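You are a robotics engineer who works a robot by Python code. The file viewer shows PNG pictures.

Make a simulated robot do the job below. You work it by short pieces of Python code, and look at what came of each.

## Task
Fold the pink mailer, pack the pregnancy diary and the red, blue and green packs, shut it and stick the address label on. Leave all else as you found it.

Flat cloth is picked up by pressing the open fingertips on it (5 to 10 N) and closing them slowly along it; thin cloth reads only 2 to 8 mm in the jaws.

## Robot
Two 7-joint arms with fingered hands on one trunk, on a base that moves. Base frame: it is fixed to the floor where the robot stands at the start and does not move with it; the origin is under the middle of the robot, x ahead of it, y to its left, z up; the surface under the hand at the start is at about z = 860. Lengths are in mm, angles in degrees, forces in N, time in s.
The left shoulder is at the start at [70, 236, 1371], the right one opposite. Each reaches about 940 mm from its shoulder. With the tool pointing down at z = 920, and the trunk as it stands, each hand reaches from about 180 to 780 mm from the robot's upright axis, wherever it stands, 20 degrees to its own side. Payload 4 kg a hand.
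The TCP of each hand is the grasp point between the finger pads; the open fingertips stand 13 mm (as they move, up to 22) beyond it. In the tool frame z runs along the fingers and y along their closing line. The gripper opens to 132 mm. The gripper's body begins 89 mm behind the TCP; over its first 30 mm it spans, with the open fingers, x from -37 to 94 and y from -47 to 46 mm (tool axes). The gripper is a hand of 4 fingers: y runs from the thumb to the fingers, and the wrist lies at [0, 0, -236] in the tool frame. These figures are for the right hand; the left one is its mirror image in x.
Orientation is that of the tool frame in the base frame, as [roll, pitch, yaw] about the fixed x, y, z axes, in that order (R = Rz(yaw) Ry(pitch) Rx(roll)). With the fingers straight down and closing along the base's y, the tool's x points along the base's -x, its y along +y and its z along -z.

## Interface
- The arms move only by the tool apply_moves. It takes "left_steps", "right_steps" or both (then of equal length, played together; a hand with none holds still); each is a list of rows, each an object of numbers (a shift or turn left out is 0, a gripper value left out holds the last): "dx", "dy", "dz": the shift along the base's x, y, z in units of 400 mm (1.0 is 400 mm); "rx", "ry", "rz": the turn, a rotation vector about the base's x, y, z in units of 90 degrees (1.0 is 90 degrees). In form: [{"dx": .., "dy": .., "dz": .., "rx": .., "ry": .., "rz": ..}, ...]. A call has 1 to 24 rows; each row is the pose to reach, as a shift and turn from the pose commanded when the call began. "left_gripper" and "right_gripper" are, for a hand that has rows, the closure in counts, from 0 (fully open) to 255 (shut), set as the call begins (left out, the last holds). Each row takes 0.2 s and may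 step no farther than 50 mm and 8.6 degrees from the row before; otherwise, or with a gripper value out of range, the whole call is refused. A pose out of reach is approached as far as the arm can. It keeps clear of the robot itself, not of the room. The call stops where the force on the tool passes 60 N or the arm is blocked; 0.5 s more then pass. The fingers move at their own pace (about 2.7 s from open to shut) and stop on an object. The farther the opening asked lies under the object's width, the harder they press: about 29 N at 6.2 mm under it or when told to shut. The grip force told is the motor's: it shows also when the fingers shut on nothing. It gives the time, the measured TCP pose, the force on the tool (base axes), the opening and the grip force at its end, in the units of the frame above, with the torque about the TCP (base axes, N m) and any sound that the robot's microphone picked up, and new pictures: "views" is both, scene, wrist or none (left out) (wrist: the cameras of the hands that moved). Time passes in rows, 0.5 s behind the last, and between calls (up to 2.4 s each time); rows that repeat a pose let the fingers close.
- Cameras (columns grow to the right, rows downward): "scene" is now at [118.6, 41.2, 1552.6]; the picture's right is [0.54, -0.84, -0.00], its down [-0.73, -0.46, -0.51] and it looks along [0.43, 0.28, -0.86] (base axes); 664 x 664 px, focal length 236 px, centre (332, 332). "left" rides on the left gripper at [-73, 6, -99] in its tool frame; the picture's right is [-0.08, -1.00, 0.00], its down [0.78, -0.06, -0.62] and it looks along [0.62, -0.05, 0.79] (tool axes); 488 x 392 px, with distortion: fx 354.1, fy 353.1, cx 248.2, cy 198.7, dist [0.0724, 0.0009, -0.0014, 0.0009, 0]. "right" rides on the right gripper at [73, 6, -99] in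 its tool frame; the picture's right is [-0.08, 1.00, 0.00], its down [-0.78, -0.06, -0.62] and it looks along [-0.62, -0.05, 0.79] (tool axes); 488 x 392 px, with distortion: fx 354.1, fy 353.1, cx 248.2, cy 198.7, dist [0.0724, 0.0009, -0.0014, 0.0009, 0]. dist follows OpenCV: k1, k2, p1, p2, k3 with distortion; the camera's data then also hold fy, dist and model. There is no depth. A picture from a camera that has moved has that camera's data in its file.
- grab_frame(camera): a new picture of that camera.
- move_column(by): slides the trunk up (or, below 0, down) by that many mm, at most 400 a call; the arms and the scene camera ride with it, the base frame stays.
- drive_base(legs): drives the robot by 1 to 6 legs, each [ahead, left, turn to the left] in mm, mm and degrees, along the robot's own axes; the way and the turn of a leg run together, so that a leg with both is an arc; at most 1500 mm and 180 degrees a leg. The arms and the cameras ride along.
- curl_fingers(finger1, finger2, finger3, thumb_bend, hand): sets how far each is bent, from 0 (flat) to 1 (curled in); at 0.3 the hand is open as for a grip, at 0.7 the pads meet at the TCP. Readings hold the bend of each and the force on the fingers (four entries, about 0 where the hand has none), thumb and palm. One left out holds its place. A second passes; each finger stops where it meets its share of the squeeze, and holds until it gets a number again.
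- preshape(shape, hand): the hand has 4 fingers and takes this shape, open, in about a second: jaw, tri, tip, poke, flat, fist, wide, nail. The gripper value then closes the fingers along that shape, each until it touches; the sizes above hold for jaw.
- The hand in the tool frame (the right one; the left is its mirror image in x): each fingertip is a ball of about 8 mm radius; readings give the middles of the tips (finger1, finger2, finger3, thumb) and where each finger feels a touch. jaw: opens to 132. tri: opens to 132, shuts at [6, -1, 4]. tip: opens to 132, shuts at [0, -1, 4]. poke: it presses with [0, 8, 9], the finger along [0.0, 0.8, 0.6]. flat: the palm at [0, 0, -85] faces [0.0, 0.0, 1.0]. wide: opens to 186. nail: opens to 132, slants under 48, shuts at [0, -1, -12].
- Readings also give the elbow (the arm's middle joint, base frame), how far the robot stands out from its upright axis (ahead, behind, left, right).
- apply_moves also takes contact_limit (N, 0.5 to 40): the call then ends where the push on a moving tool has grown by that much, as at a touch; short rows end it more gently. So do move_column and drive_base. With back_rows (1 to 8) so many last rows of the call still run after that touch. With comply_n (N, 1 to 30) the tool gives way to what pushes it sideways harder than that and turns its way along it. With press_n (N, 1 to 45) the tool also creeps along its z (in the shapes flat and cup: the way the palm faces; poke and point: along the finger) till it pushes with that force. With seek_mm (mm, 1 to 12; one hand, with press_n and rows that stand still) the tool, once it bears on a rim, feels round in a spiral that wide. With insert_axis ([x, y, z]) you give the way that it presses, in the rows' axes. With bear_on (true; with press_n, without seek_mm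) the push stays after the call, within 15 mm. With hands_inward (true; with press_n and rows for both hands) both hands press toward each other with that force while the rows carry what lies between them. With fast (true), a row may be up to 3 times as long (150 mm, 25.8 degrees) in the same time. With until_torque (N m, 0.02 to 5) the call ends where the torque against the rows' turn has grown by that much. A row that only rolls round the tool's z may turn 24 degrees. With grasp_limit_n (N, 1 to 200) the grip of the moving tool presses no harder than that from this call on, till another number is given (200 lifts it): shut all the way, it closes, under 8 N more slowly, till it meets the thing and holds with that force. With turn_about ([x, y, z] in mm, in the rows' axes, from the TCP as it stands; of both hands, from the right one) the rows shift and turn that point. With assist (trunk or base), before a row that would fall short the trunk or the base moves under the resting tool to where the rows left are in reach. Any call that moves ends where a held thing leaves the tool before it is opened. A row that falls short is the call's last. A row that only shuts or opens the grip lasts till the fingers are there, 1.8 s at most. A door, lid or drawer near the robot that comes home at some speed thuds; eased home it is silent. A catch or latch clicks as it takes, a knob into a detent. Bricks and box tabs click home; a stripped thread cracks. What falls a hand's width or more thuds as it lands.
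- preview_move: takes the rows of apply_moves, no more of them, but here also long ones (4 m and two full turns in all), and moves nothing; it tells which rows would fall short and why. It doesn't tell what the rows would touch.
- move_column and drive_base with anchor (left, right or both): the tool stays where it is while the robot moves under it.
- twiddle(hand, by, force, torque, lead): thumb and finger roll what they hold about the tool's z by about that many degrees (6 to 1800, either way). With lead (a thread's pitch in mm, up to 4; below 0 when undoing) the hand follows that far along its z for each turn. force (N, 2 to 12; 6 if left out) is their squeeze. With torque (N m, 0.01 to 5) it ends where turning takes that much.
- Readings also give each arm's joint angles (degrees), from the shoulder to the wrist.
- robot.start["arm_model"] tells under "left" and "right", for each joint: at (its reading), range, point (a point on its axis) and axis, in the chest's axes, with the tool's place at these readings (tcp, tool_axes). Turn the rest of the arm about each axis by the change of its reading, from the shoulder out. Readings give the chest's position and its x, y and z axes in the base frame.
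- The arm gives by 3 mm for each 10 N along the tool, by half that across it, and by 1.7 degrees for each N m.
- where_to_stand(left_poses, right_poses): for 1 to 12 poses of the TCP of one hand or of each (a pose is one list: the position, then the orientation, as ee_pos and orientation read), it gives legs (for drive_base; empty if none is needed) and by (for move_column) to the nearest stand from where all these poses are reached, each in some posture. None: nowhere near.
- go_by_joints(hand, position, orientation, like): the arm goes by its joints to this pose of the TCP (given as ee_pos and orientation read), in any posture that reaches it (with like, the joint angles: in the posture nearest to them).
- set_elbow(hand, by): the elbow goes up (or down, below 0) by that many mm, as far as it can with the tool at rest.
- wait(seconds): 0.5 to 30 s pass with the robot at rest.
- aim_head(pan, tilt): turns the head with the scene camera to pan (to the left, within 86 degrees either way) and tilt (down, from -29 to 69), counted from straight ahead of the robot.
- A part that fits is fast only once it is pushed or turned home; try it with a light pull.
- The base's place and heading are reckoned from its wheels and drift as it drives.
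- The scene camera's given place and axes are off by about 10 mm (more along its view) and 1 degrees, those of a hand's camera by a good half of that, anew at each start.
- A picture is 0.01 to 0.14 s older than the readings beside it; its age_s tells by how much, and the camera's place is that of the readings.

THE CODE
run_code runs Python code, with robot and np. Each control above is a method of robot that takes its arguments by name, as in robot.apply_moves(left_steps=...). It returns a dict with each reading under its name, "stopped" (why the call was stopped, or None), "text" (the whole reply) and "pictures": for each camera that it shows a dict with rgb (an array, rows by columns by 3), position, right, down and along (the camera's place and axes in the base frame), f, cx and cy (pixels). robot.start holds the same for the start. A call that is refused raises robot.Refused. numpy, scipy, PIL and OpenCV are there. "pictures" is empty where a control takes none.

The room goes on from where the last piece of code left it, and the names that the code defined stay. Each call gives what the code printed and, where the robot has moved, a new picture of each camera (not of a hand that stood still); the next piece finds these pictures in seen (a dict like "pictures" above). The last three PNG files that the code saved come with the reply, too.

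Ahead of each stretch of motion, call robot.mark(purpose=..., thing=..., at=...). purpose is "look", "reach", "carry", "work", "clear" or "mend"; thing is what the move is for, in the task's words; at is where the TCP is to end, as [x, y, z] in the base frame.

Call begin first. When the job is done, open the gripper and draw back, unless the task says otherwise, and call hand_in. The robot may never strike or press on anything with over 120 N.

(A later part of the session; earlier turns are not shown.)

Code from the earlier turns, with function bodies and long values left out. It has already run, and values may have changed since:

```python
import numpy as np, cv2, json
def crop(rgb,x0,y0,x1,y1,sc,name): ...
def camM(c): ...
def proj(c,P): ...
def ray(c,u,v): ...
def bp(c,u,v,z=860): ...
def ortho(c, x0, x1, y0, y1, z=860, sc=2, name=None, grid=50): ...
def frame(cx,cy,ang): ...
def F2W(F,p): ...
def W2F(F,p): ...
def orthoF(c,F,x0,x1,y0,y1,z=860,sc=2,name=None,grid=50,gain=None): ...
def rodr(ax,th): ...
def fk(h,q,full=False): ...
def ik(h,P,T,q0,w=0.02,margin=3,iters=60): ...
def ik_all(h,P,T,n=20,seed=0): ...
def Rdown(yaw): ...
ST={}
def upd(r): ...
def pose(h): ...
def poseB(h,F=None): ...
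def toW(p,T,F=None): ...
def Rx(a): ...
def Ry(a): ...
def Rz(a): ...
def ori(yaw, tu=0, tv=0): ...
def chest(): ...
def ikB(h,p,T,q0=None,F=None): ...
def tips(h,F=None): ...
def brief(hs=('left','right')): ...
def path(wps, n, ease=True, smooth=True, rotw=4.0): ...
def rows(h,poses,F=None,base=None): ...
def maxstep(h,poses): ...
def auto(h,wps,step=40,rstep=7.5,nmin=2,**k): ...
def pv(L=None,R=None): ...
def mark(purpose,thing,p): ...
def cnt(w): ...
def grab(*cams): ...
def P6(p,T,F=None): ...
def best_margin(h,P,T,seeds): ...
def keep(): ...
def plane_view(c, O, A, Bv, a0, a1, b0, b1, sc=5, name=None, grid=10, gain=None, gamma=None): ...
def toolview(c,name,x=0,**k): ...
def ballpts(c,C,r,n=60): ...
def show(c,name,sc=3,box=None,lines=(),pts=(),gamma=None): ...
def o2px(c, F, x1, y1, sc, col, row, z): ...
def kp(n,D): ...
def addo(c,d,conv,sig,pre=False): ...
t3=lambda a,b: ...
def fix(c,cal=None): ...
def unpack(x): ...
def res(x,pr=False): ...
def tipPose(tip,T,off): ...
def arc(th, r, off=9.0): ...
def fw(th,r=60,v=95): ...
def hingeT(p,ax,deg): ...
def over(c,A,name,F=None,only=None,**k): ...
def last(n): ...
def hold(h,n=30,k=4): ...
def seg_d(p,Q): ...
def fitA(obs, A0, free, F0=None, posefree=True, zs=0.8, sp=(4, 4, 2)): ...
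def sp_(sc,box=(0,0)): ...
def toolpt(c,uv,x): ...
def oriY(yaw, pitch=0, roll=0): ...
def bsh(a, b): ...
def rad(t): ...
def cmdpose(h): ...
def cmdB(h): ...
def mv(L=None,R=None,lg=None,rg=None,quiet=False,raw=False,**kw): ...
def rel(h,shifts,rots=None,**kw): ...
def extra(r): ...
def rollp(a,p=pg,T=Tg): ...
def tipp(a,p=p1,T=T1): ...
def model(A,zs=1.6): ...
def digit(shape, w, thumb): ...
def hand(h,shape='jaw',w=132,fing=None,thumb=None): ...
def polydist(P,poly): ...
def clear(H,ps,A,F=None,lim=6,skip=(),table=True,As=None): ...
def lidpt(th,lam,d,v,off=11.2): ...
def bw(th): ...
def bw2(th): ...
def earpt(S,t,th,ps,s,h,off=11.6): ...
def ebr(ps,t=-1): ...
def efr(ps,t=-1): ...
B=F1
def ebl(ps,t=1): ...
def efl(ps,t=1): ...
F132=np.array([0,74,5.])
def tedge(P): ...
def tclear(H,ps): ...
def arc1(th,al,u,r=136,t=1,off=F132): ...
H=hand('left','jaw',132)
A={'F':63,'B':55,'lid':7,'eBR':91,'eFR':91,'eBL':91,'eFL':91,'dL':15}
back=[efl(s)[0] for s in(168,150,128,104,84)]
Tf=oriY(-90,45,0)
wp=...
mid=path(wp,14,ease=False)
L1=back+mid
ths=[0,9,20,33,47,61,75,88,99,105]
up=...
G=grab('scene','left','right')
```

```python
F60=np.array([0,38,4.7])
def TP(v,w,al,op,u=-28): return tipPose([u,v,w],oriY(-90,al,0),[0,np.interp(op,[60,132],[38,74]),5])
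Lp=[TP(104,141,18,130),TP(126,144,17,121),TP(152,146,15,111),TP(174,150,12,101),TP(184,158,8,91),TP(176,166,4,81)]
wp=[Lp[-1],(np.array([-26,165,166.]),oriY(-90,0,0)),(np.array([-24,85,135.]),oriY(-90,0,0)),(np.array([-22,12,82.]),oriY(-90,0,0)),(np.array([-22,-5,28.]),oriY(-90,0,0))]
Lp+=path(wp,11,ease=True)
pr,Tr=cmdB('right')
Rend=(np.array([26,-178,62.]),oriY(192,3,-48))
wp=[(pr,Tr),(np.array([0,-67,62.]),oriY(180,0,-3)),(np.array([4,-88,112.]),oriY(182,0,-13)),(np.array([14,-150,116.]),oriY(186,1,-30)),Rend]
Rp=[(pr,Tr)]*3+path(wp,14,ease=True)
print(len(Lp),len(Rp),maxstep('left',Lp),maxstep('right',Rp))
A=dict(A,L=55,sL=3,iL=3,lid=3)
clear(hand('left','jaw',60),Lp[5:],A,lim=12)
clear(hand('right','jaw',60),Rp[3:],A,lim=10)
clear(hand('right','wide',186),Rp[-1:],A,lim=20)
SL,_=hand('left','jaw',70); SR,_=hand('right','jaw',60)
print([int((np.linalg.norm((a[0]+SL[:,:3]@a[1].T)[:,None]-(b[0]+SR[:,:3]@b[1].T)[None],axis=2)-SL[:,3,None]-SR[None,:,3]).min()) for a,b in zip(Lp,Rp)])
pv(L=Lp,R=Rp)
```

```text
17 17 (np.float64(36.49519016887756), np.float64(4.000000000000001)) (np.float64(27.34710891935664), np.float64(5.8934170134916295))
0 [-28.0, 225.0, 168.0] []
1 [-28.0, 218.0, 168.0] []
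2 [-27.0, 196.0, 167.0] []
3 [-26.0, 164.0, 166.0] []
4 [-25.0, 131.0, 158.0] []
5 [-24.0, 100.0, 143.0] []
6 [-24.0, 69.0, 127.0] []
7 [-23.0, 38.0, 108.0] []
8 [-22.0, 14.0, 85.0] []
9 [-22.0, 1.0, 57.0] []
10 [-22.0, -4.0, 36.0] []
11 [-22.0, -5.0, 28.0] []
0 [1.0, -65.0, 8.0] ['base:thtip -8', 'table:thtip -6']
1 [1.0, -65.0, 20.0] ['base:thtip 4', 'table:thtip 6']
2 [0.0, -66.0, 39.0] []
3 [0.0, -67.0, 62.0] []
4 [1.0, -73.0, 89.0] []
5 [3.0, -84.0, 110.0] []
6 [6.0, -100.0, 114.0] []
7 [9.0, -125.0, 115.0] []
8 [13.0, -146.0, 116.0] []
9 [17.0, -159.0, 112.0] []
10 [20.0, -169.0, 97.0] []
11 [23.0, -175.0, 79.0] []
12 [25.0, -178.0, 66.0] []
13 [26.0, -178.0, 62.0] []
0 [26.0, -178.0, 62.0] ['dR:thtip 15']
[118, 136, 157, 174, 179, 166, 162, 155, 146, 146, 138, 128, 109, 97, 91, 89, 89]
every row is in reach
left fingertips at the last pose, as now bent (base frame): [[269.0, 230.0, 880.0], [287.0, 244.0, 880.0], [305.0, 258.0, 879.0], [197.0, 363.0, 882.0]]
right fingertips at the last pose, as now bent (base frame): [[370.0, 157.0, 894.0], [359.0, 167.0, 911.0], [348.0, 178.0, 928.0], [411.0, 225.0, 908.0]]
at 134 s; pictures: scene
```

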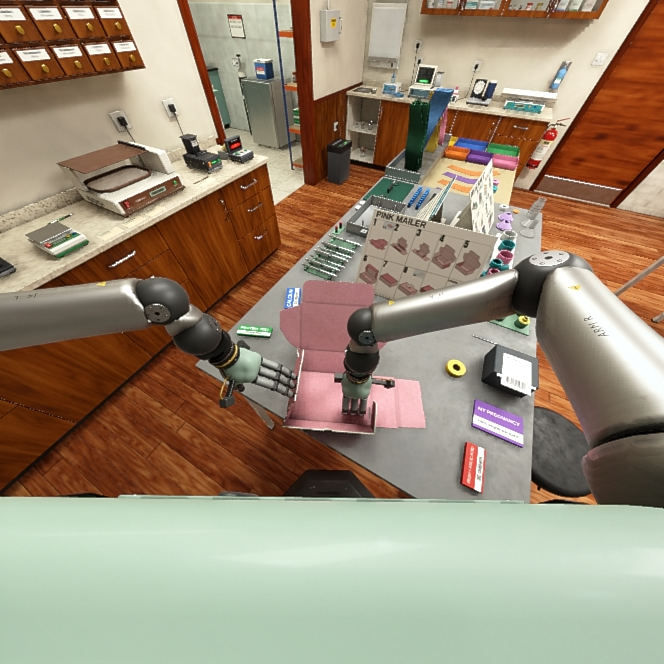

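```python
Rend=(np.array([26,-172,44.]),oriY(192,3,-48))
wp=[(pr,Tr),(np.array([0,-67,62.]),oriY(180,0,-3)),(np.array([4,-88,112.]),oriY(182,0,-13)),(np.array([14,-152,114.]),oriY(186,1,-30)),Rend]
Rp=[(pr,Tr)]*4+path(wp,13,ease=True)
print(maxstep('right',Rp)); clear(hand('right','jaw',60),Rp[6:],A,lim=10); clear(hand('right','wide',186),Rp[-1:],A,lim=20)
mark('reach','mailer base, and front and back walls',Lp[-1][0])
r=mv(L=Lp,R=Rp,lg=cnt(60))
mark('work','hold mailer base down',[-22,-5,16])
r=rel('left',[(0,0,-4),(0,0,-7)]+[(0,0,-8)]*4,press_n=34,bear_on=True)
mark('reach','front and back walls of mailer',[0,-108,30])
r=upd(robot.preshape(shape='wide',hand='right')); brief()
G=grab('scene','left','right')
over(G['scene'],A,'s.png',sc=4,box=(220,270,480,470))
over(G['left'],A,'l.png',sc=2)
over(G['right'],A,'r.png',sc=2)
print([l for l in r['text'].split('\n') if 'right' in l and ('tip' in l or 'bend' in l)])
```

```text
(np.float64(30.70547141789976), np.float64(6.346756783760213))
0 [0.0, -66.0, 45.0] []
1 [0.0, -68.0, 70.0] []
2 [2.0, -77.0, 99.0] ['eFR:f1tip 10']
3 [4.0, -90.0, 112.0] ['eFR:f1tip 10']
4 [8.0, -115.0, 113.0] []
5 [12.0, -142.0, 114.0] []
6 [16.0, -156.0, 112.0] []
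7 [20.0, -165.0, 95.0] []
8 [23.0, -171.0, 69.0] []
9 [25.0, -172.0, 50.0] []
10 [26.0, -172.0, 44.0] []
0 [26.0, -172.0, 44.0] []
t 139.0 stopped None
left p [-23.2  -3.8  24.4] z [-0.003  0.003 -1.   ] y [-0.001 -1.    -0.003] F [0.8 0.9 0.5] M [0.   0.02 0.01] w 59.9 gf 0.0 jaw ff [0.1, 0.0, 0.1, 0.1, 0.0, 0.0]
    tips [[-46.9, -41.9, 19.4], [-24.0, -41.7, 19.1], [-0.2, -41.7, 19.3], [-23.2, 35.8, 20.7]] q [84.2, 5.7, -117.3, 105.0, -64.5, -12.5, 94.1]
right p [  26.4 -170.6   43.6] z [-0.179  0.72  -0.67 ] y [-0.979 -0.198  0.048] F [0.3 0.6 1.2] M [-0.03 -0.01 -0.01] w 60.3 gf 0.0 jaw ff [0.0, 0.1, 0.0, 0.1, 0.0, 0.0]
    tips [[-9.3, -189.9, 25.6], [-11.4, -174.6, 42.1], [-14.7, -159.1, 59.0], [65.8, -160.0, 40.0]] q [72.4, 60.8, -112.9, 100.5, -31.5, 28.2, -57.4]
   > left_mean force: [-3.91, 1.3, 35.83]
   > left_touch: [[-22.4, 38.4, 14.4], [0.2, 36.6, 13.6], [22.9, 36.9, 13.8], [0.1, -45.6, 13.8]]
   > right_mean force: [-0.28, 0.32, 0.24]
t 140.7 stopped None
left p [-22.7  -7.1  16.7] z [-0.   -0.01 -1.  ] y [-0.005 -1.     0.01 ] F [-2.8  5.1 35.8] M [-0.29  0.08  0.04] w 58.3 gf 0.1 jaw ff [8.6, 8.8, 6.7, 0.0, 11.7, 0.1]
    tips [[-45.8, -43.9, 11.9], [-23.2, -44.1, 11.8], [0.7, -44.2, 12.0], [-22.4, 32.4, 12.0]] q [83.0, 6.0, -117.6, 103.8, -63.3, -13.3, 92.3]
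t 141.6 stopped None
left p [-22.8  -6.4  16.7] z [-0.    -0.005 -1.   ] y [-0.005 -1.     0.005] F [-2.9  6.2 35.1] M [-0.32  0.09  0.04] w 58.3 gf 0.1 jaw ff [8.7, 8.2, 7.1, 0.1, 11.5, 0.0]
    tips [[-45.9, -44.4, 12.0], [-23.2, -43.4, 11.6], [0.7, -43.6, 11.8], [-22.1, 32.4, 12.1]] q [83.0, 5.9, -117.7, 103.7, -63.4, -13.3, 92.4]
right p [  25.1 -172.2   43.2] z [-0.18   0.722 -0.667] y [-0.979 -0.2    0.048] F [-0.2 -0.3  0. ] M [0.03 0.01 0.  ] w 153.9 gf 0.0 wide ff [0.0, 0.0, 0.1, 0.0, 0.0, 0.1]
    tips [[-69.0, -216.0, 38.9], [-71.6, -200.6, 55.5], [-74.1, -185.2, 72.4], [123.2, -160.2, 45.5]] q [72.4, 60.6, -112.9, 100.1, -31.5, 28.4, -57.5]
['right_bend: [0.03, 0.03, 0.03, 0.32]', 'right_fingertips: [[22.9, 100.7, -11.8], [0.1, 100.9, -11.3], [-22.9, 101.1, -11.0], [0.1, -98.3, -10.6]]']
at 142 s; pictures: scene, right, left, s.png, l.png, r.png
```

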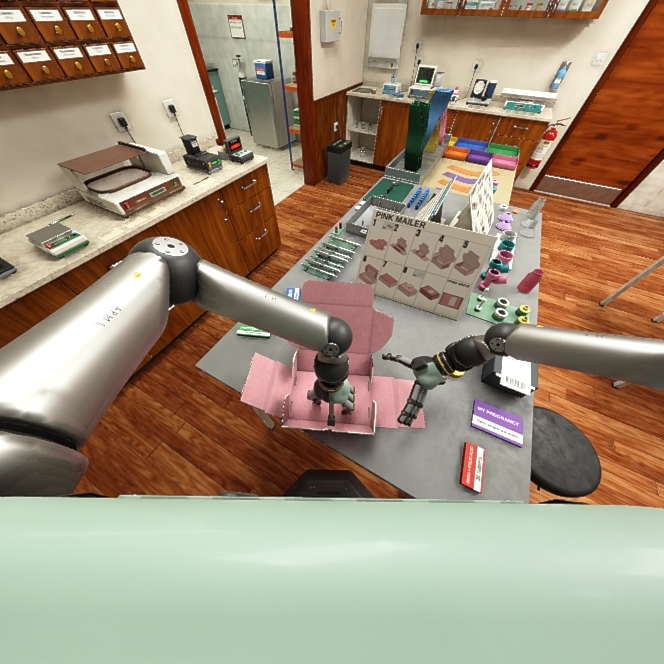

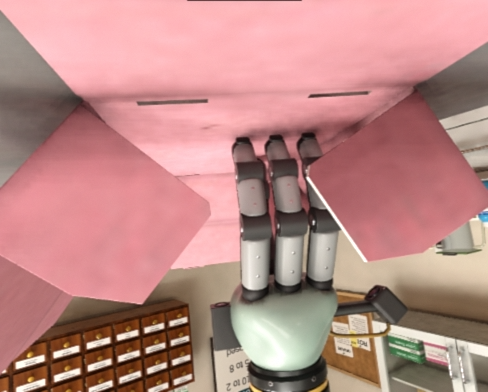

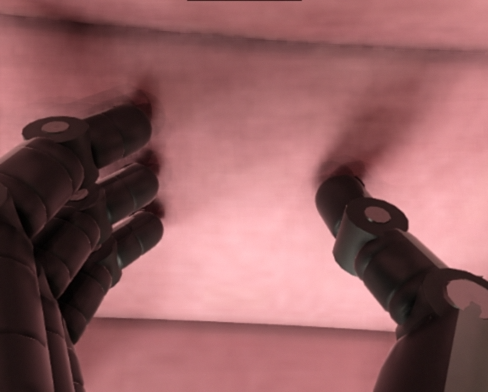

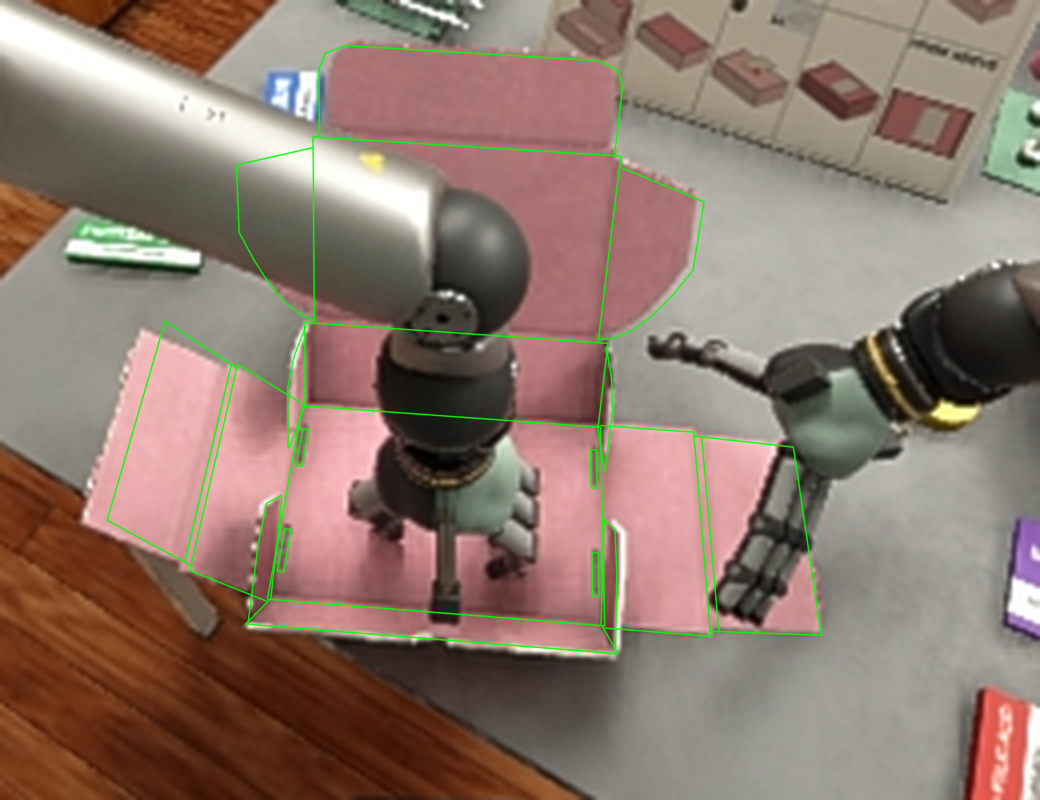

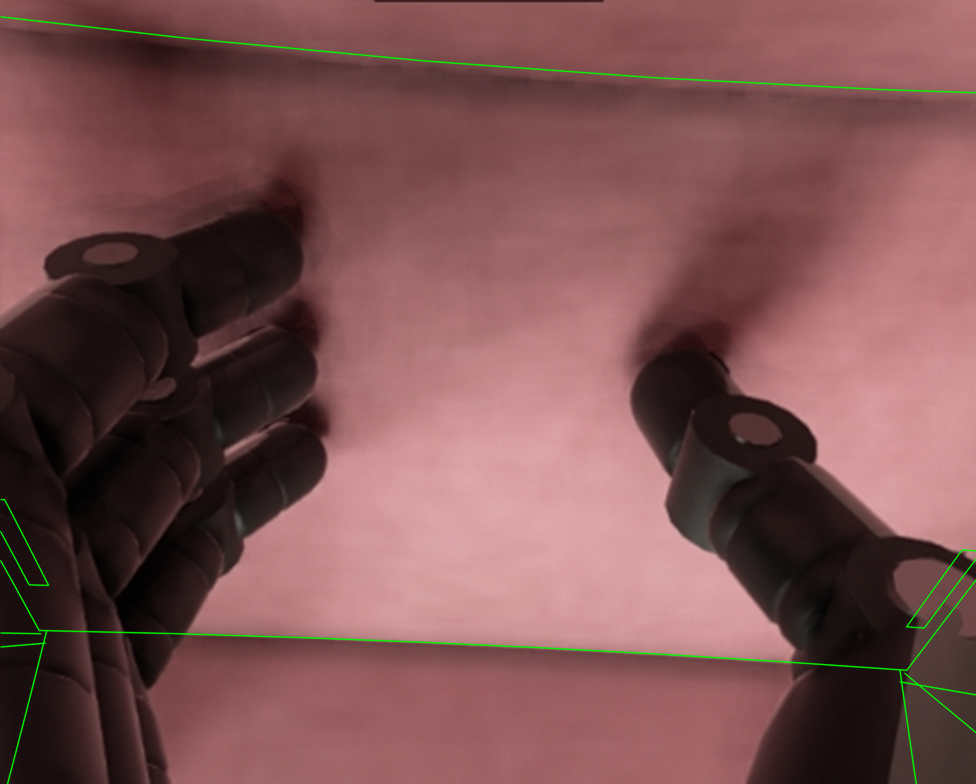

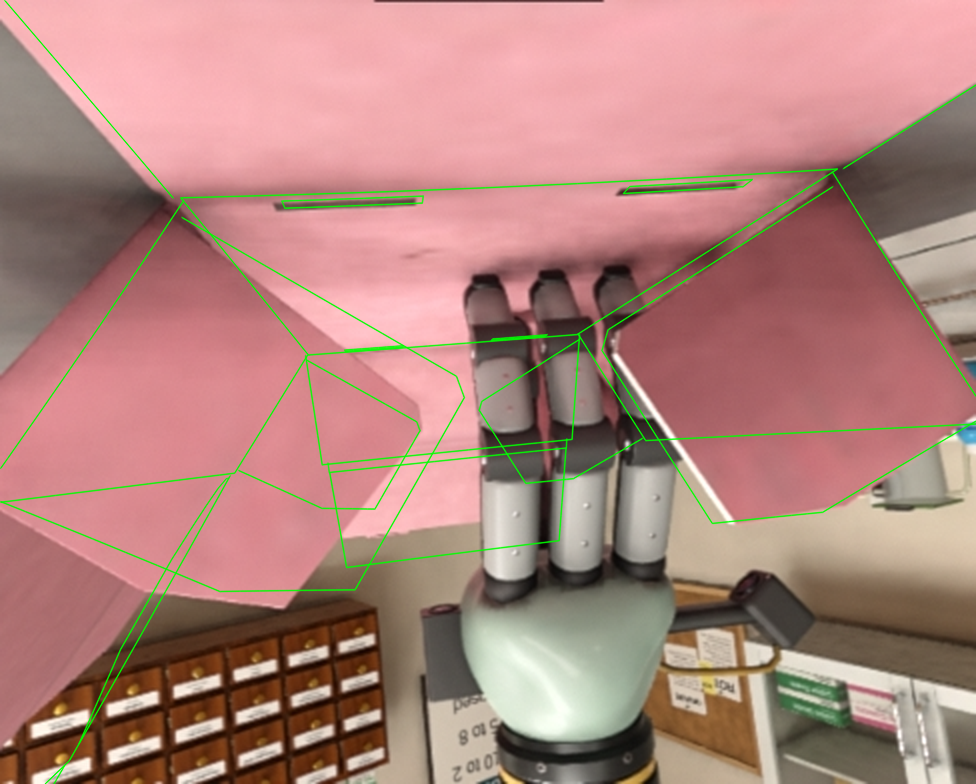

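```python
cr=G['right']; s2=sp_(2,(0,0))
s4=sp_(4,(220,270))
obs=[(cr,'eBR',1,s2(418,405)),(cr,'eBR',2,s2(420,432)),(cr,'eBR',3,s2(285,607)),(cr,'eBR',4,s2(147,592)),(cr,'eBR',(0,5),s2(0,378),0.0),
     (cr,'eFR',1,s2(618,328)),(cr,'eFR',2,s2(613,352)),(cr,'eFR',3,s2(733,522)),(cr,'eFR',4,s2(822,512)),
     (cr,'slotBR',3,s2(274,203)),(cr,'slotBR',2,s2(277,210)),(cr,'slotBR',0,s2(415,206)),(cr,'slotFR',0,s2(618,195)),(cr,'slotFR',1,s2(738,190)),
     (cr,'R',(2,3),s2(60,85)),(cr,'R',(0,1),s2(930,115)),
     (G['scene'],'iL',1,s4(82,522)),(G['scene'],'iL',2,s4(142,330)),(G['scene'],'dR',6,s4(697,193)),(G['scene'],'tuck',(3,4),s4(480,48))]
m=model(A); print(m['slotBR'].round(),m['R'].round())
obs[9]=(cr,'slotBR',2,s2(274,203)); obs[10]=(cr,'slotBR',1,s2(277,210))
A2,F2=fitA(obs,dict(A,dR=-8,B=48,L=47),['B','F','eBR','eFR','L','dR','lid'])
over(cr,A2,'r.png',F=F2,sc=2)
over(G['scene'],A2,'s.png',F=F2,sc=4,box=(220,270,480,470))
print(r['text'])
```

```text
[[  25. -112.    2.]
 [  56. -112.    2.]
 [  56. -117.    2.]
 [  25. -117.    2.]
 [  25. -112.    2.]] [[ -78. -120.    2.]
 [ -78. -195.    2.]
 [  78. -195.    2.]
 [  78. -120.    2.]]
pose [ 1.8  0.4 -0. ] {'B': np.float64(46.0), 'F': np.float64(61.7), 'eBR': np.float64(97.0), 'eFR': np.float64(84.6), 'L': np.float64(45.8), 'dR': np.float64(-2.1), 'lid': np.float64(9.2)} res [-0.2  3.4  0.5  1.6 -0.4  0.   0.6  0.   3.2 -0.5  0.1 -0.5 -0.7 -0.5
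  2.6  6.   0.8 -0.1 -0.5 -0.  -0.5 -0.1 -0.9 -0.7 -0.4 -0.9 -1.   2.3
  3.  -0.1  0.4 -0.1 -1.2  0.1 -0.1 -0. ]
t: 141.6
left_ee_pos: [243.5, 300.5, 877.7]
left_orientation: [179.7, 0.0, 37.4]
left_ft_force: [-6.1, 3.1, 35.1]
left_still pressing with: 34
left_moment: [-0.31, -0.13, 0.04]
left_grip_width: 58.3
left_grip_force: 0.1
left_shape: jaw
left_bend: [0.52, 0.52, 0.52, 0.52]
left_finger forces: [8.7, 8.2, 7.1, 0.1, 11.5, 0.0]
left_fingertips: [[-23.0, 38.1, 4.9], [-0.3, 37.0, 5.3], [23.6, 37.0, 5.1], [0.5, -38.8, 4.4]]
left_touch: [[-23.5, 38.9, 14.0], [-0.5, 38.0, 13.9], [23.4, 37.6, 14.2], [-0.6, -44.1, 13.3]]
left_joint angles: [83.0, 5.9, -117.7, 103.7, -63.4, -13.3, 92.4]
left_elbow: [109.8, 517.0, 1319.9]
right_ee_pos: [382.7, 198.6, 904.2]
right_orientation: [175.9, 48.0, -43.8]
right_ft_force: [0.0, -0.4, 0.0]
right_moment: [0.02, 0.03, 0.0]
right_grip_width: 153.9
right_grip_force: 0.0
right_shape: wide
right_bend: [0.03, 0.03, 0.03, 0.32]
right_finger forces: [0.0, 0.0, 0.1, 0.0, 0.0, 0.1]
right_fingertips: [[22.9, 100.7, -11.8], [0.1, 100.9, -11.3], [-22.9, 101.1, -11.0], [0.1, -98.3, -10.6]]
right_joint angles: [72.4, 60.6, -112.9, 100.1, -31.5, 28.4, -57.5]
right_elbow: [496.4, -165.8, 1305.8]
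trunk travel left (down, up): [-855.0, 85.0]
robot x, y, heading: [-38.9, 60.6, 41.3]
stands out: [519.0, 288.0, 314.0, 603.0]
chest position: [-38.2, 62.8, 1374.1]
chest axes: [[0.7508, 0.6606, -0.0008], [-0.6606, 0.7508, 0.0005], [0.0009, 0.0002, 1.0]]
head pan, tilt: [0.1, 55.1]
at 142 s; pictures: r.png, s.png
```

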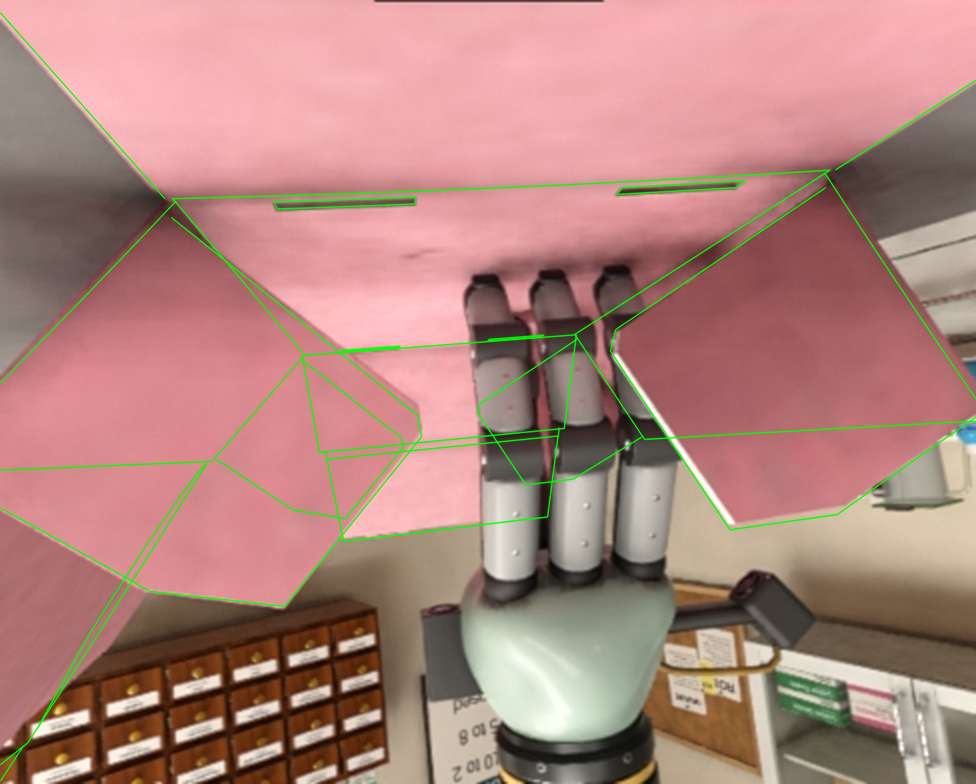

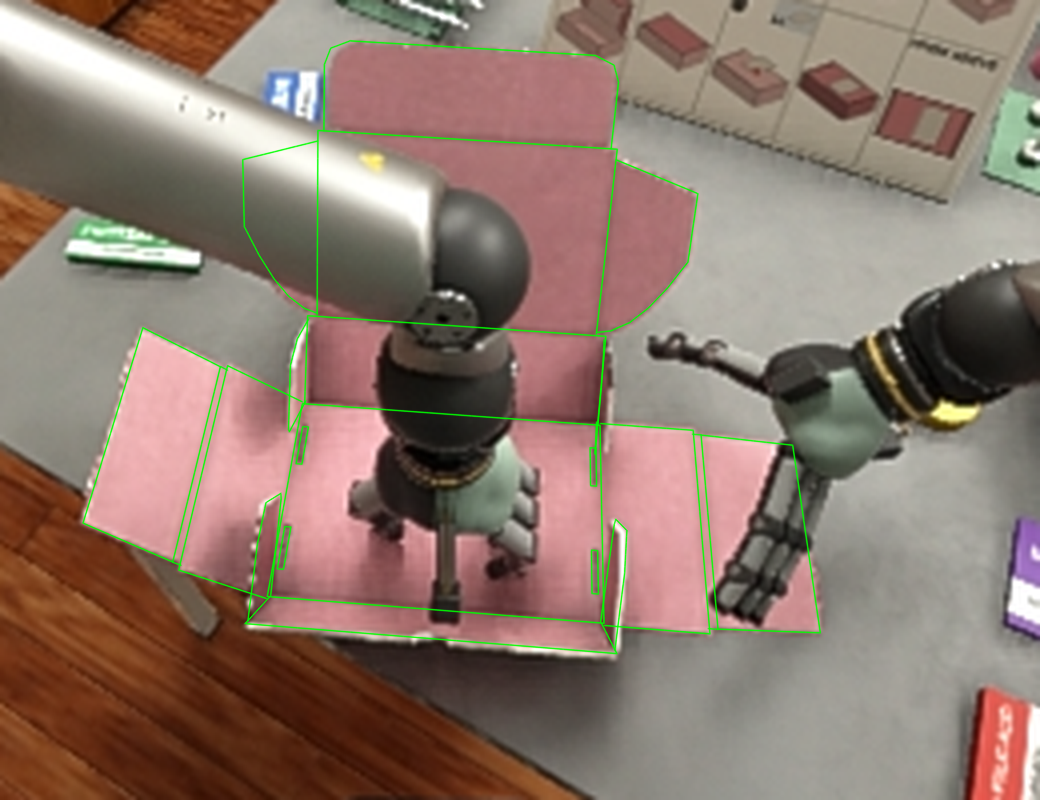

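```python
B_prev=B; B=F2; A=dict(A2); A['eBR']=95; A['dL']=-15
_digit=digit
def digit(shape,w,thumb):
    if shape!='wide': return _digit(shape,w,thumb)
    s=(w-132)/54.
    if thumb: b=np.array([28,-89.]); Ls=[51.3,33.1,20.9]; a=np.array([33,25,16.7])+s*16
    else: b=np.array([30,-90.]); Ls=[53.8,31,22.1]; a=np.array([35.2,20.8,5.2])*(1-s)+s*42
    K=[b]
    for l,x in zip(Ls,np.radians(a)): K.append(K[-1]+l*np.array([np.sin(x),np.cos(x)]))
    return np.array(K)
def fine(h,shape,w,names):
    sg=1 if h=='right' else -1; S=[]
    for n in names:
        th=n=='th'; K=digit(shape,w,th); rr=[13,12,10.5,10] if th else [11,10,9,8]; x=0 if th else sg*{'f1':23,'f2':0,'f3':-23}[n]
        for i in range(3):
            for t in np.linspace(0,1,13)[1:]:
                q=K[i]*(1-t)+K[i+1]*t; S.append([x,(-1 if th else 1)*q[0],q[1],rr[i]*(1-t)+rr[i+1]*t])
    return np.array(S)
def gap(S,ps,A,panel):
    P=ps[0]+S[:,:3]@ps[1].T; d=polydist(P,model(A,0.8)[panel])-S[:,3]-0.9; k=d.argmin(); return d[k],P[k]
def tipoff(w,n):
    K=digit('wide',w,n=='th'); return np.array([{'f1':23,'f2':0,'f3':-23,'th':0}[n],K[3,0]*(-1 if n=='th' else 1),K[3,1]])
print(tipoff(186,'th'),tipoff(186,'f3'),tipoff(160,'th'),tipoff(160,'f3'))
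def f3pose(u,v,w,yaw,pitch,roll=-49,op=186): return tipPose([u,v,w],oriY(yaw,pitch,roll),tipoff(op,'f3'))
S3=fine('right','wide',186,['f3']); St=fine('right','wide',186,['th'])
for thF in(62,75,91):
    for u in np.arange(-135,-80,0.5):
        ps=f3pose(u,-115,49,176,4.6); d,P=gap(S3,ps,dict(A,F=thF),'F')
        if d<0: break
    print(thF,u,P.round(),ps[0].round(),'thumb',(ps[0]+ps[1]@tipoff(186,'th')).round())
for yaw in(176,179,181,183,185):
    ps=f3pose(u-1,-115,49,yaw,4.6)
    print(yaw,'thumb',(ps[0]+ps[1]@tipoff(186,'th')).round(1),gap(St,ps,A,'B')[0].round(1),gap(S3,ps,dict(A,F=91),'F')[0].round(1))
    clear(hand('right','wide',186),[ps],dict(A,F=91),lim=8)
```

```text
[  0.         -99.72317802 -12.77570936] [-23.         101.53006182 -10.55781816] [  0.         -88.85795833  -3.84915939] [-23.          89.07723045  -1.53433339]
62 -125.5 [-113. -126.   57.] [ -27. -129.   17.] thumb [  72. -146.   17.]
75 -110.5 [ -98. -126.   57.] [ -12. -129.   17.] thumb [  87. -146.   17.]
91 -94.5 [ -82. -126.   57.] [   4. -129.   17.] thumb [ 103. -146.   17.]
176 thumb [ 102.2 -145.6   17. ] 17.0 0.5
0 [3.0, -129.0, 17.0] ['F:f3d 1', 'eFR:f3m 2', 'iR:cam 8', 'table:f1tip 6']
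179 thumb [ 103.5 -135.2   17. ] 7.5 -0.3
0 [4.0, -124.0, 17.0] ['F:f3m -0', 'eFR:f3m 1', 'B:thtip 8', 'iR:cam 8', 'table:f1tip 6']
181 thumb [ 104.1 -128.3   17. ] 1.9 -1.0
0 [4.0, -120.0, 17.0] ['F:f3m -1', 'eFR:f3m 0', 'B:thtip 2', 'eBR:thtip 4', 'iR:cam 8', 'table:f1tip 6']
183 thumb [ 104.4 -121.3   17. ] -3.3 -1.6
0 [4.0, -117.0, 17.0] ['F:f3m -1', 'eFR:f3m -0', 'B:thd -3', 'eBR:thd -2', 'iR:cam 8', 'table:f1tip 6']
185 thumb [ 104.5 -114.3   17. ] -8.3 -2.2
0 [4.0, -113.0, 17.0] ['F:f3m -2', 'eFR:f3m -1', 'B:thd -8', 'eBR:thd -7', 'iR:cam 8', 'table:f1tip 6']
at 142 s; pictures: none, as the robot has not moved
```

```python
RL=-46
wp=[f3pose(-112,-160,62,183,4,RL),f3pose(-131,-130,52,177,4.6,RL),f3pose(-128,-115,49,176,4.6,RL)]
Rp=path([poseB('right')]+wp,7,ease=False)
Rp+=[f3pose(-118,-114,48.5,176,4.6,RL),f3pose(-106,-114,48.5,176,4.6,RL),f3pose(-97,-114.5,48.5,177.5,4.6,RL),f3pose(-96,-115,48.5,181,4.6,RL),f3pose(-96.5,-115,48.5,183.3,4.6,RL)]
print(maxstep('right',Rp))
clear(hand('right','wide',186),Rp,A,As=[dict(A,F=f) for f in[62]*7+[68,79,88,90,90]],lim=7)
mark('work','push front and back walls of mailer upright',Rp[-1][0])
r=mv(R=Rp); brief(['left'])
G=grab('scene','right')
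A.update(F=89,B=48)
over(G['scene'],A,'s.png',sc=5,box=(260,290,460,460))
over(G['right'],A,'r.png',sc=2)
print(ST['right_fingertips'],ST['right_bend'])
```

```text
(np.float64(13.220526090603485), np.float64(3.500000000000011))
0 [11.0, -171.0, 40.0] []
1 [0.0, -168.0, 36.0] []
2 [-10.0, -164.0, 32.0] []
3 [-19.0, -159.0, 28.0] []
4 [-29.0, -151.0, 23.0] []
5 [-32.0, -142.0, 20.0] []
6 [-30.0, -130.0, 17.0] ['F:f3m 0', 'eFR:f3m 2', 'R:thtip 6']
7 [-20.0, -129.0, 17.0] ['F:f3m -1', 'eFR:f3m -0', 'R:thtip 6']
8 [-8.0, -129.0, 17.0] ['F:f3m -1', 'eFR:f3m -0']
9 [2.0, -127.0, 17.0] ['F:f3d -1', 'eFR:f3m -0']
10 [3.0, -122.0, 17.0] ['F:f3m -1', 'eFR:f3m -1', 'B:thtip 2', 'eBR:thtip 4']
11 [3.0, -118.0, 17.0] ['F:f3m -2', 'eFR:f3m -1', 'B:thd -4', 'eBR:thd -3']
   > left_touch: [[-24.1, 38.2, 13.7], [-0.4, 41.2, 14.5], [23.6, 39.1, 14.0], [-1.4, -44.6, 13.6]]
   > right_touch: [-, -, [-25.8, 89.6, -21.4], [-7.3, -98.3, -15.7]]
t 144.6 stopped None
right p [   2.1 -119.    18.3] z [-0.097  0.716 -0.691] y [-0.995 -0.057  0.08 ] F [-1.  -2.4  0.4] M [0.05 0.02 0.06] w 185.6 gf 0.0 wide ff [0.1, 0.1, 1.8, 0.2, 0.9, 0.0]
    tips [[-98.2, -148.9, 19.1], [-98.2, -133.5, 34.6], [-98.5, -117.9, 51.7], [106.5, -125.5, 22.0]] q [67.0, 57.6, -112.5, 106.2, -23.6, 14.5, -46.7]
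t 144.6 stopped None
left p [-24.5  -8.1  16.3] z [ 0.002 -0.009 -1.   ] y [-0.004 -1.     0.009] F [-2.1  3.8 33.7] M [-0.31 -0.    0.06] w 61.7 gf 0.0 jaw ff [5.0, 9.5, 7.1, 0.0, 11.2, 0.0]
    tips [[-47.7, -46.2, 11.7], [-25.1, -48.2, 11.9], [-2.1, -46.8, 11.3], [-24.2, 32.1, 12.8]] q [83.1, 6.0, -117.6, 104.0, -63.3, -13.5, 92.5]
[[22.0, 101.6, -12.2], [0.1, 101.9, -11.9], [-23.0, 102.7, -12.5], [0.0, -103.2, -17.3]] [0.02, 0.02, 0.02, 0.0]
at 145 s; pictures: scene, right, left, s.png, r.png
```

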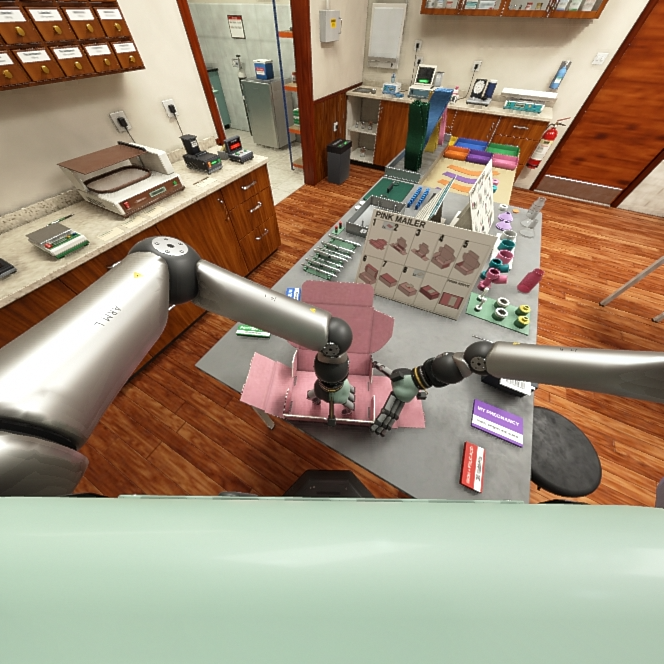

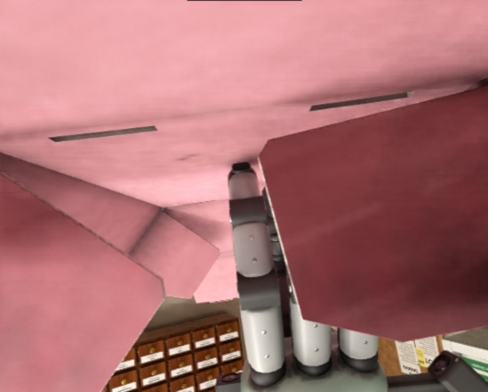

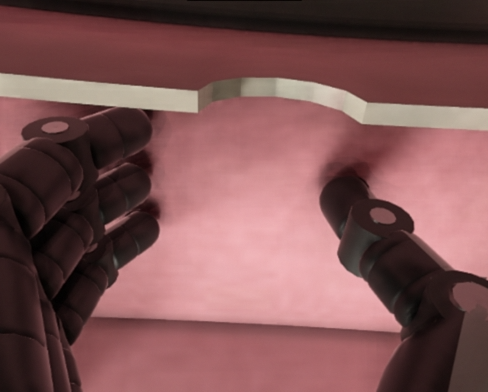

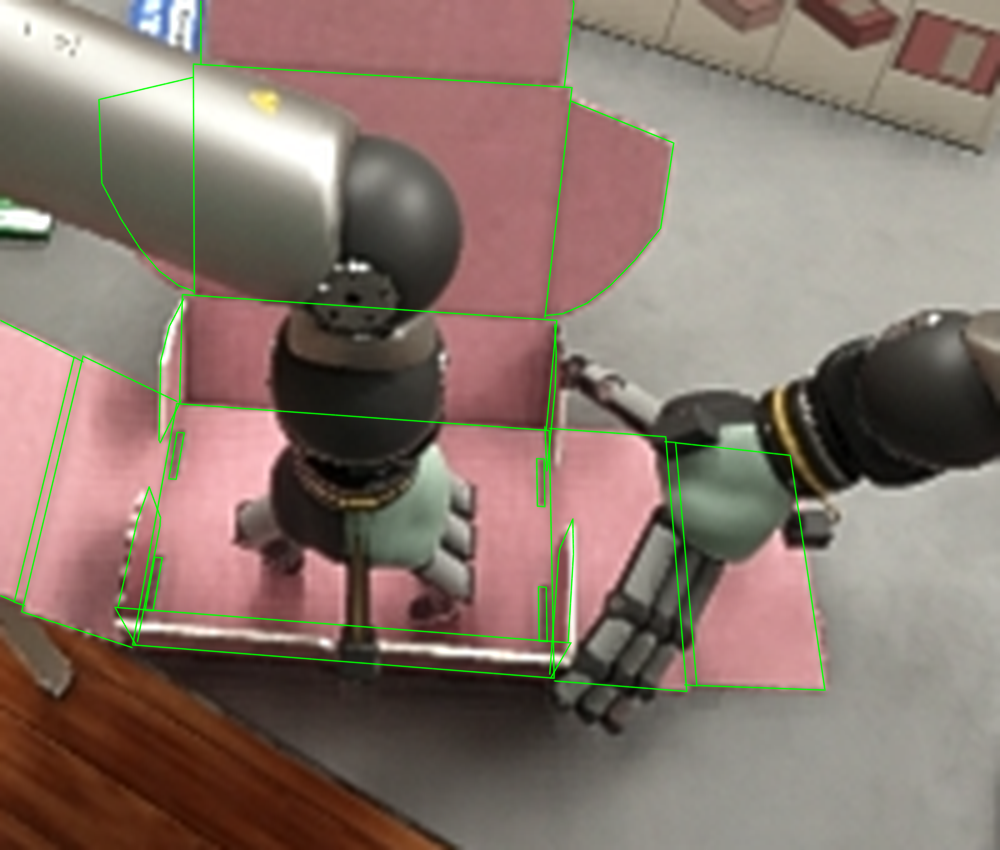

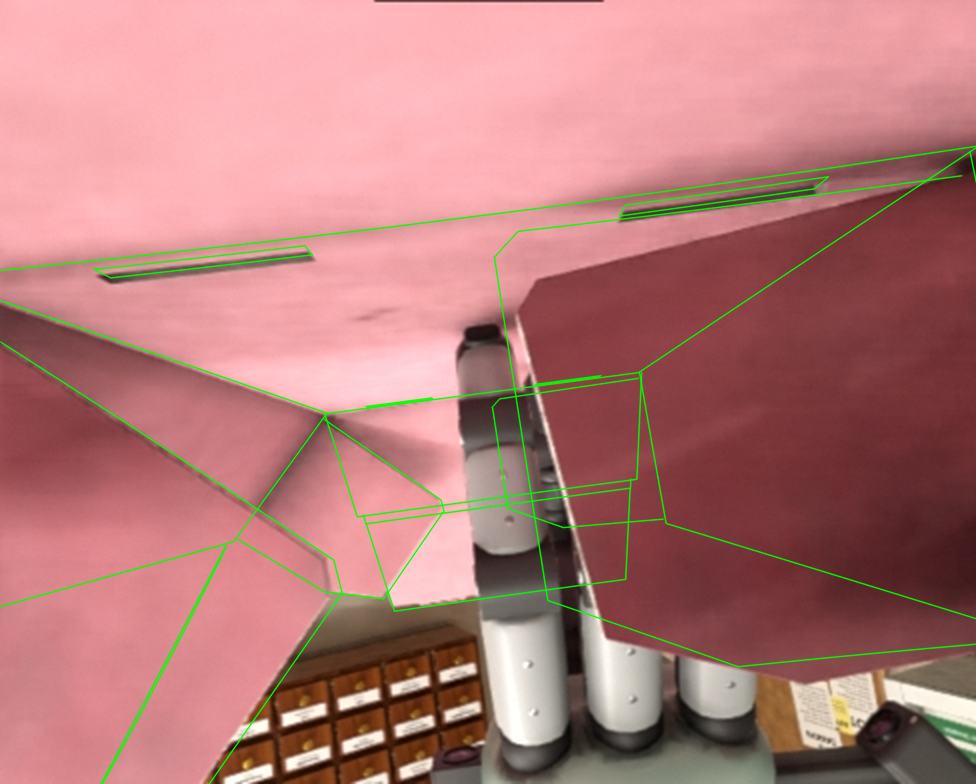

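```python
Tg=oriY(185.4,0.8,RL); Pg=tipPose([89.5,-112,33],Tg,[0,-90,-4]); print(Pg[0],poseB('right')[0])
Rp=path([poseB('right'),Pg],3,ease=False)+[Pg]*2
r=mv(R=Rp,rg=42,grasp_limit_n=11); brief(['left'])
G=grab('scene','right')
A.update(F=89,B=89)
over(G['scene'],A,'s.png',sc=5,box=(260,290,460,460))
over(G['right'],A,'r.png',sc=2)
print(ST['right_fingertips'],ST['right_bend'])
```

```text
[  -0.40124994 -117.60798423   31.4782336 ] [   2.0794937 -119.0449218   18.3      ]
   > left_mean force: [-1.37, -1.15, 31.8]
   > left_touch: [[-23.2, 36.7, 13.6], [-0.5, 38.9, 14.1], [23.4, 38.7, 13.9], [0.0, -41.7, 12.5]]
   > right_mean force: [1.77, -2.02, 0.24]
   > right_touch: [-, -, [-25.4, 83.7, -15.0], [-4.1, -84.1, -15.4]]
t 146.2 stopped None
right p [   0.6 -117.8   33.4] z [-0.081  0.714 -0.696] y [-0.995 -0.095  0.018] F [-0.2 -3.2  1.3] M [ 0.06  0.01 -0.02] w 169.6 gf 10.6 wide ff [0.0, 0.0, 1.7, 0.0, 2.0, 0.0]
    tips [[-85.1, -144.1, 21.7], [-84.1, -128.1, 37.0], [-93.0, -115.1, 56.4], [93.2, -114.5, 38.1]] q [68.3, 59.5, -112.4, 109.7, -23.9, 12.2, -49.5]
t 146.2 stopped None
left p [-24.5  -9.4  15.8] z [ 0.002 -0.005 -1.   ] y [-0.006 -1.     0.005] F [-2.  -0.9 31.4] M [-0.09 -0.   -0.06] w 58.2 gf 1.7 jaw ff [5.5, 6.1, 6.4, 0.1, 13.2, 0.0]
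    tips [[-47.6, -45.4, 11.9], [-25.1, -47.6, 12.6], [-1.7, -46.2, 12.0], [-24.7, 28.9, 12.4]] q [83.0, 5.6, -117.6, 103.6, -63.4, -13.4, 92.5]
[[22.1, 87.6, -3.7], [0.1, 85.4, -3.0], [-23.3, 93.4, -6.5], [-0.8, -92.4, -8.4]] [0.18, 0.19, 0.12, 0.0]
at 147 s; pictures: scene, right, left, s.png, r.png
```

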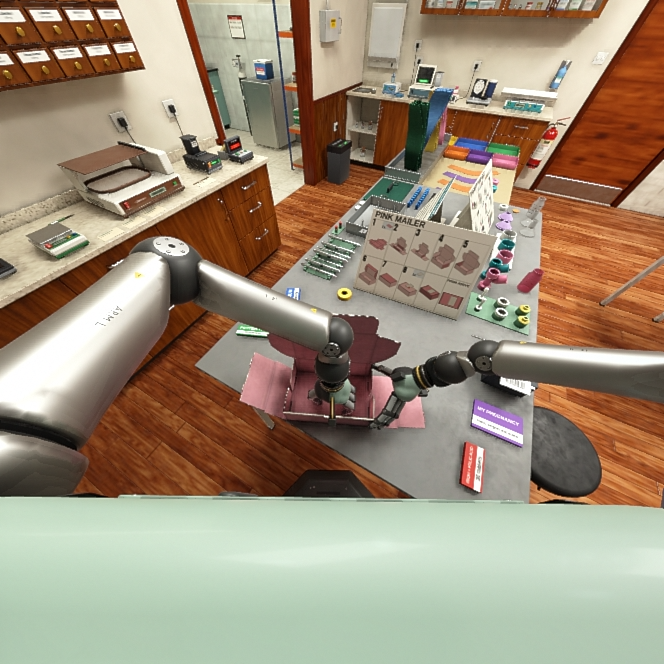

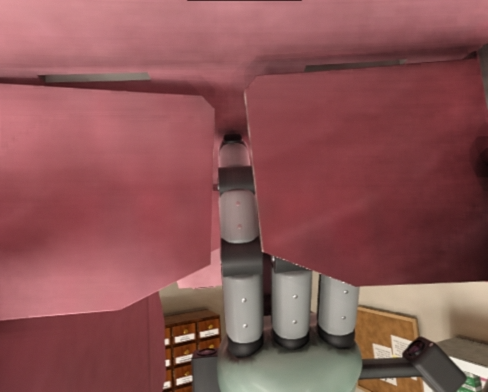

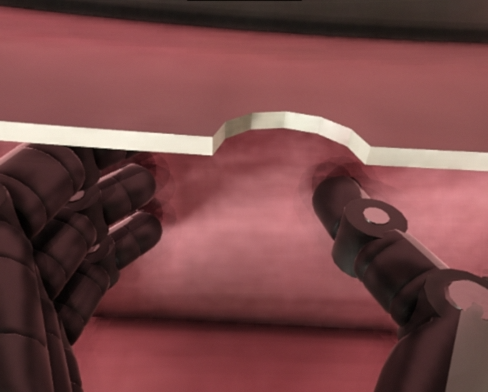

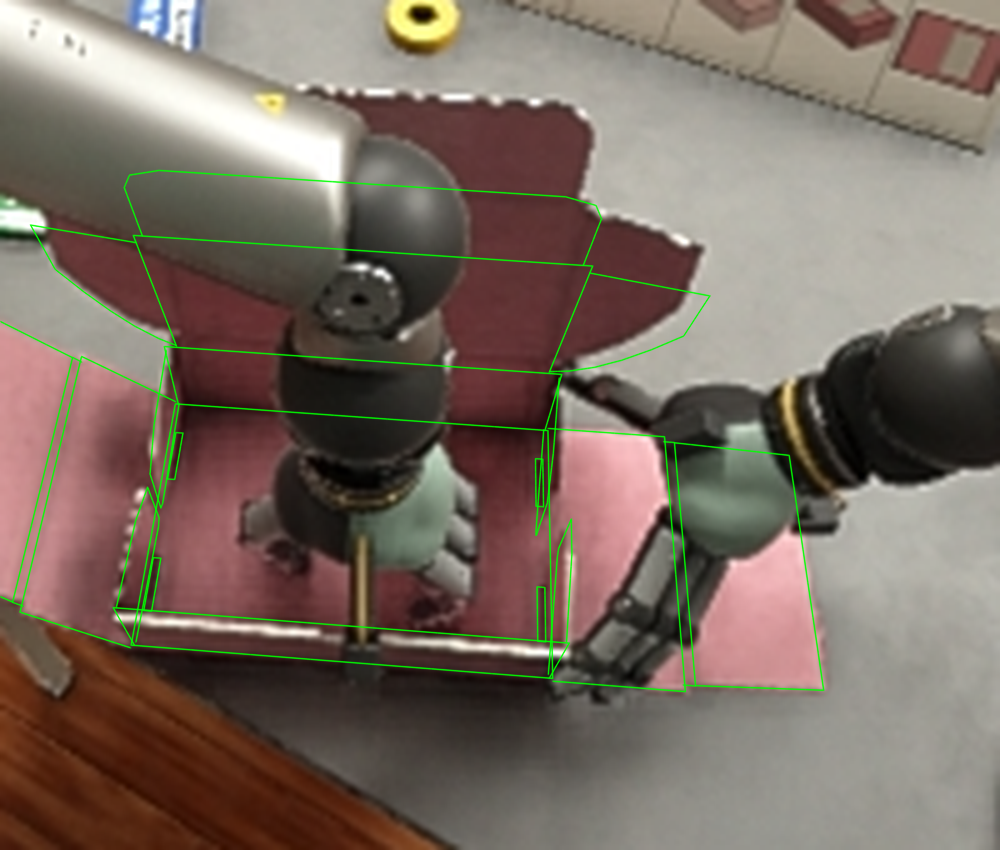

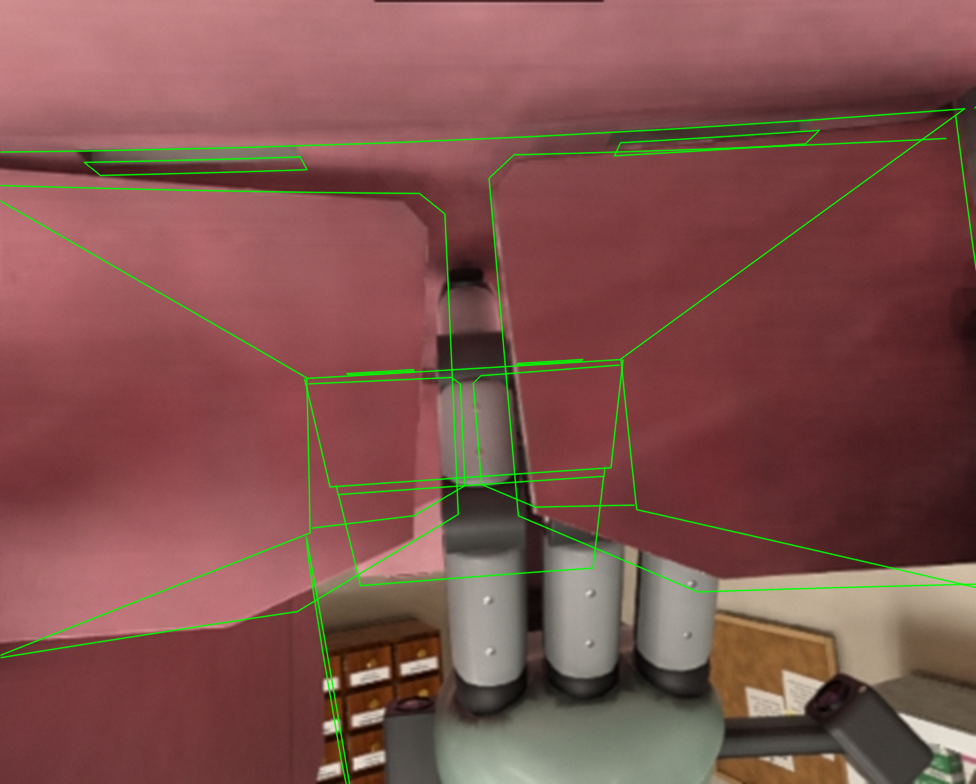

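```python
cr=G['right']; s5=sp_(5,(260,290)); cs=G['scene']
obs=[(cr,'eBR',1,s2(405,202)),(cr,'eBR',2,s2(428,227)),(cr,'eBR',3,s2(414,538)),(cr,'eBR',4,s2(228,626)),(cr,'eBR',(4,5),s2(5,641)),(cr,'eBR',(0,1),s2(5,170)),
     (cr,'eFR',1,s2(518,152)),(cr,'eFR',2,s2(494,180)),(cr,'eFR',3,s2(535,513)),(cr,'eFR',4,s2(722,577)),(cr,'eFR',(4,5),s2(970,562)),
     (cr,'slotBR',2,s2(80,152)),(cr,'slotBR',3,s2(298,149)),(cr,'slotFR',3,s2(612,136)),
     (cs,'dR',6,s5(703,246)),(cs,'tuck',(3,4),s5(480,98)),(cs,'F',(1,2),s5(140,618)),(cs,'F',(1,2),s5(500,648))]
A2,F2=fitA(obs,dict(A,B=84,F=87),['B','F','eBR','eFR','dR','lid'])
over(cr,A2,'r.png',F=F2,sc=2)
over(G['scene'],A2,'s.png',F=F2,sc=5,box=(260,290,460,460))
```

```text
pose [-0.1 -0.3  0.4] {'B': np.float64(84.0), 'F': np.float64(87.3), 'eBR': np.float64(86.2), 'eFR': np.float64(81.4), 'dR': np.float64(0.5), 'lid': np.float64(2.5)} res [ 0.7 -0.1  1.8 -0.6  1.  10.   1.1 10.9  9.2 -5.4 -0.4  0.3 -0.9 -0.9
 -0.5  7.  -0.2 10.2 -9.1 -0.3  3.6 -1.1  2.5  1.5  1.8  0.1 -0.  -0.
 -0.5 -2.2]
at 147 s; pictures: r.png, s.png
```

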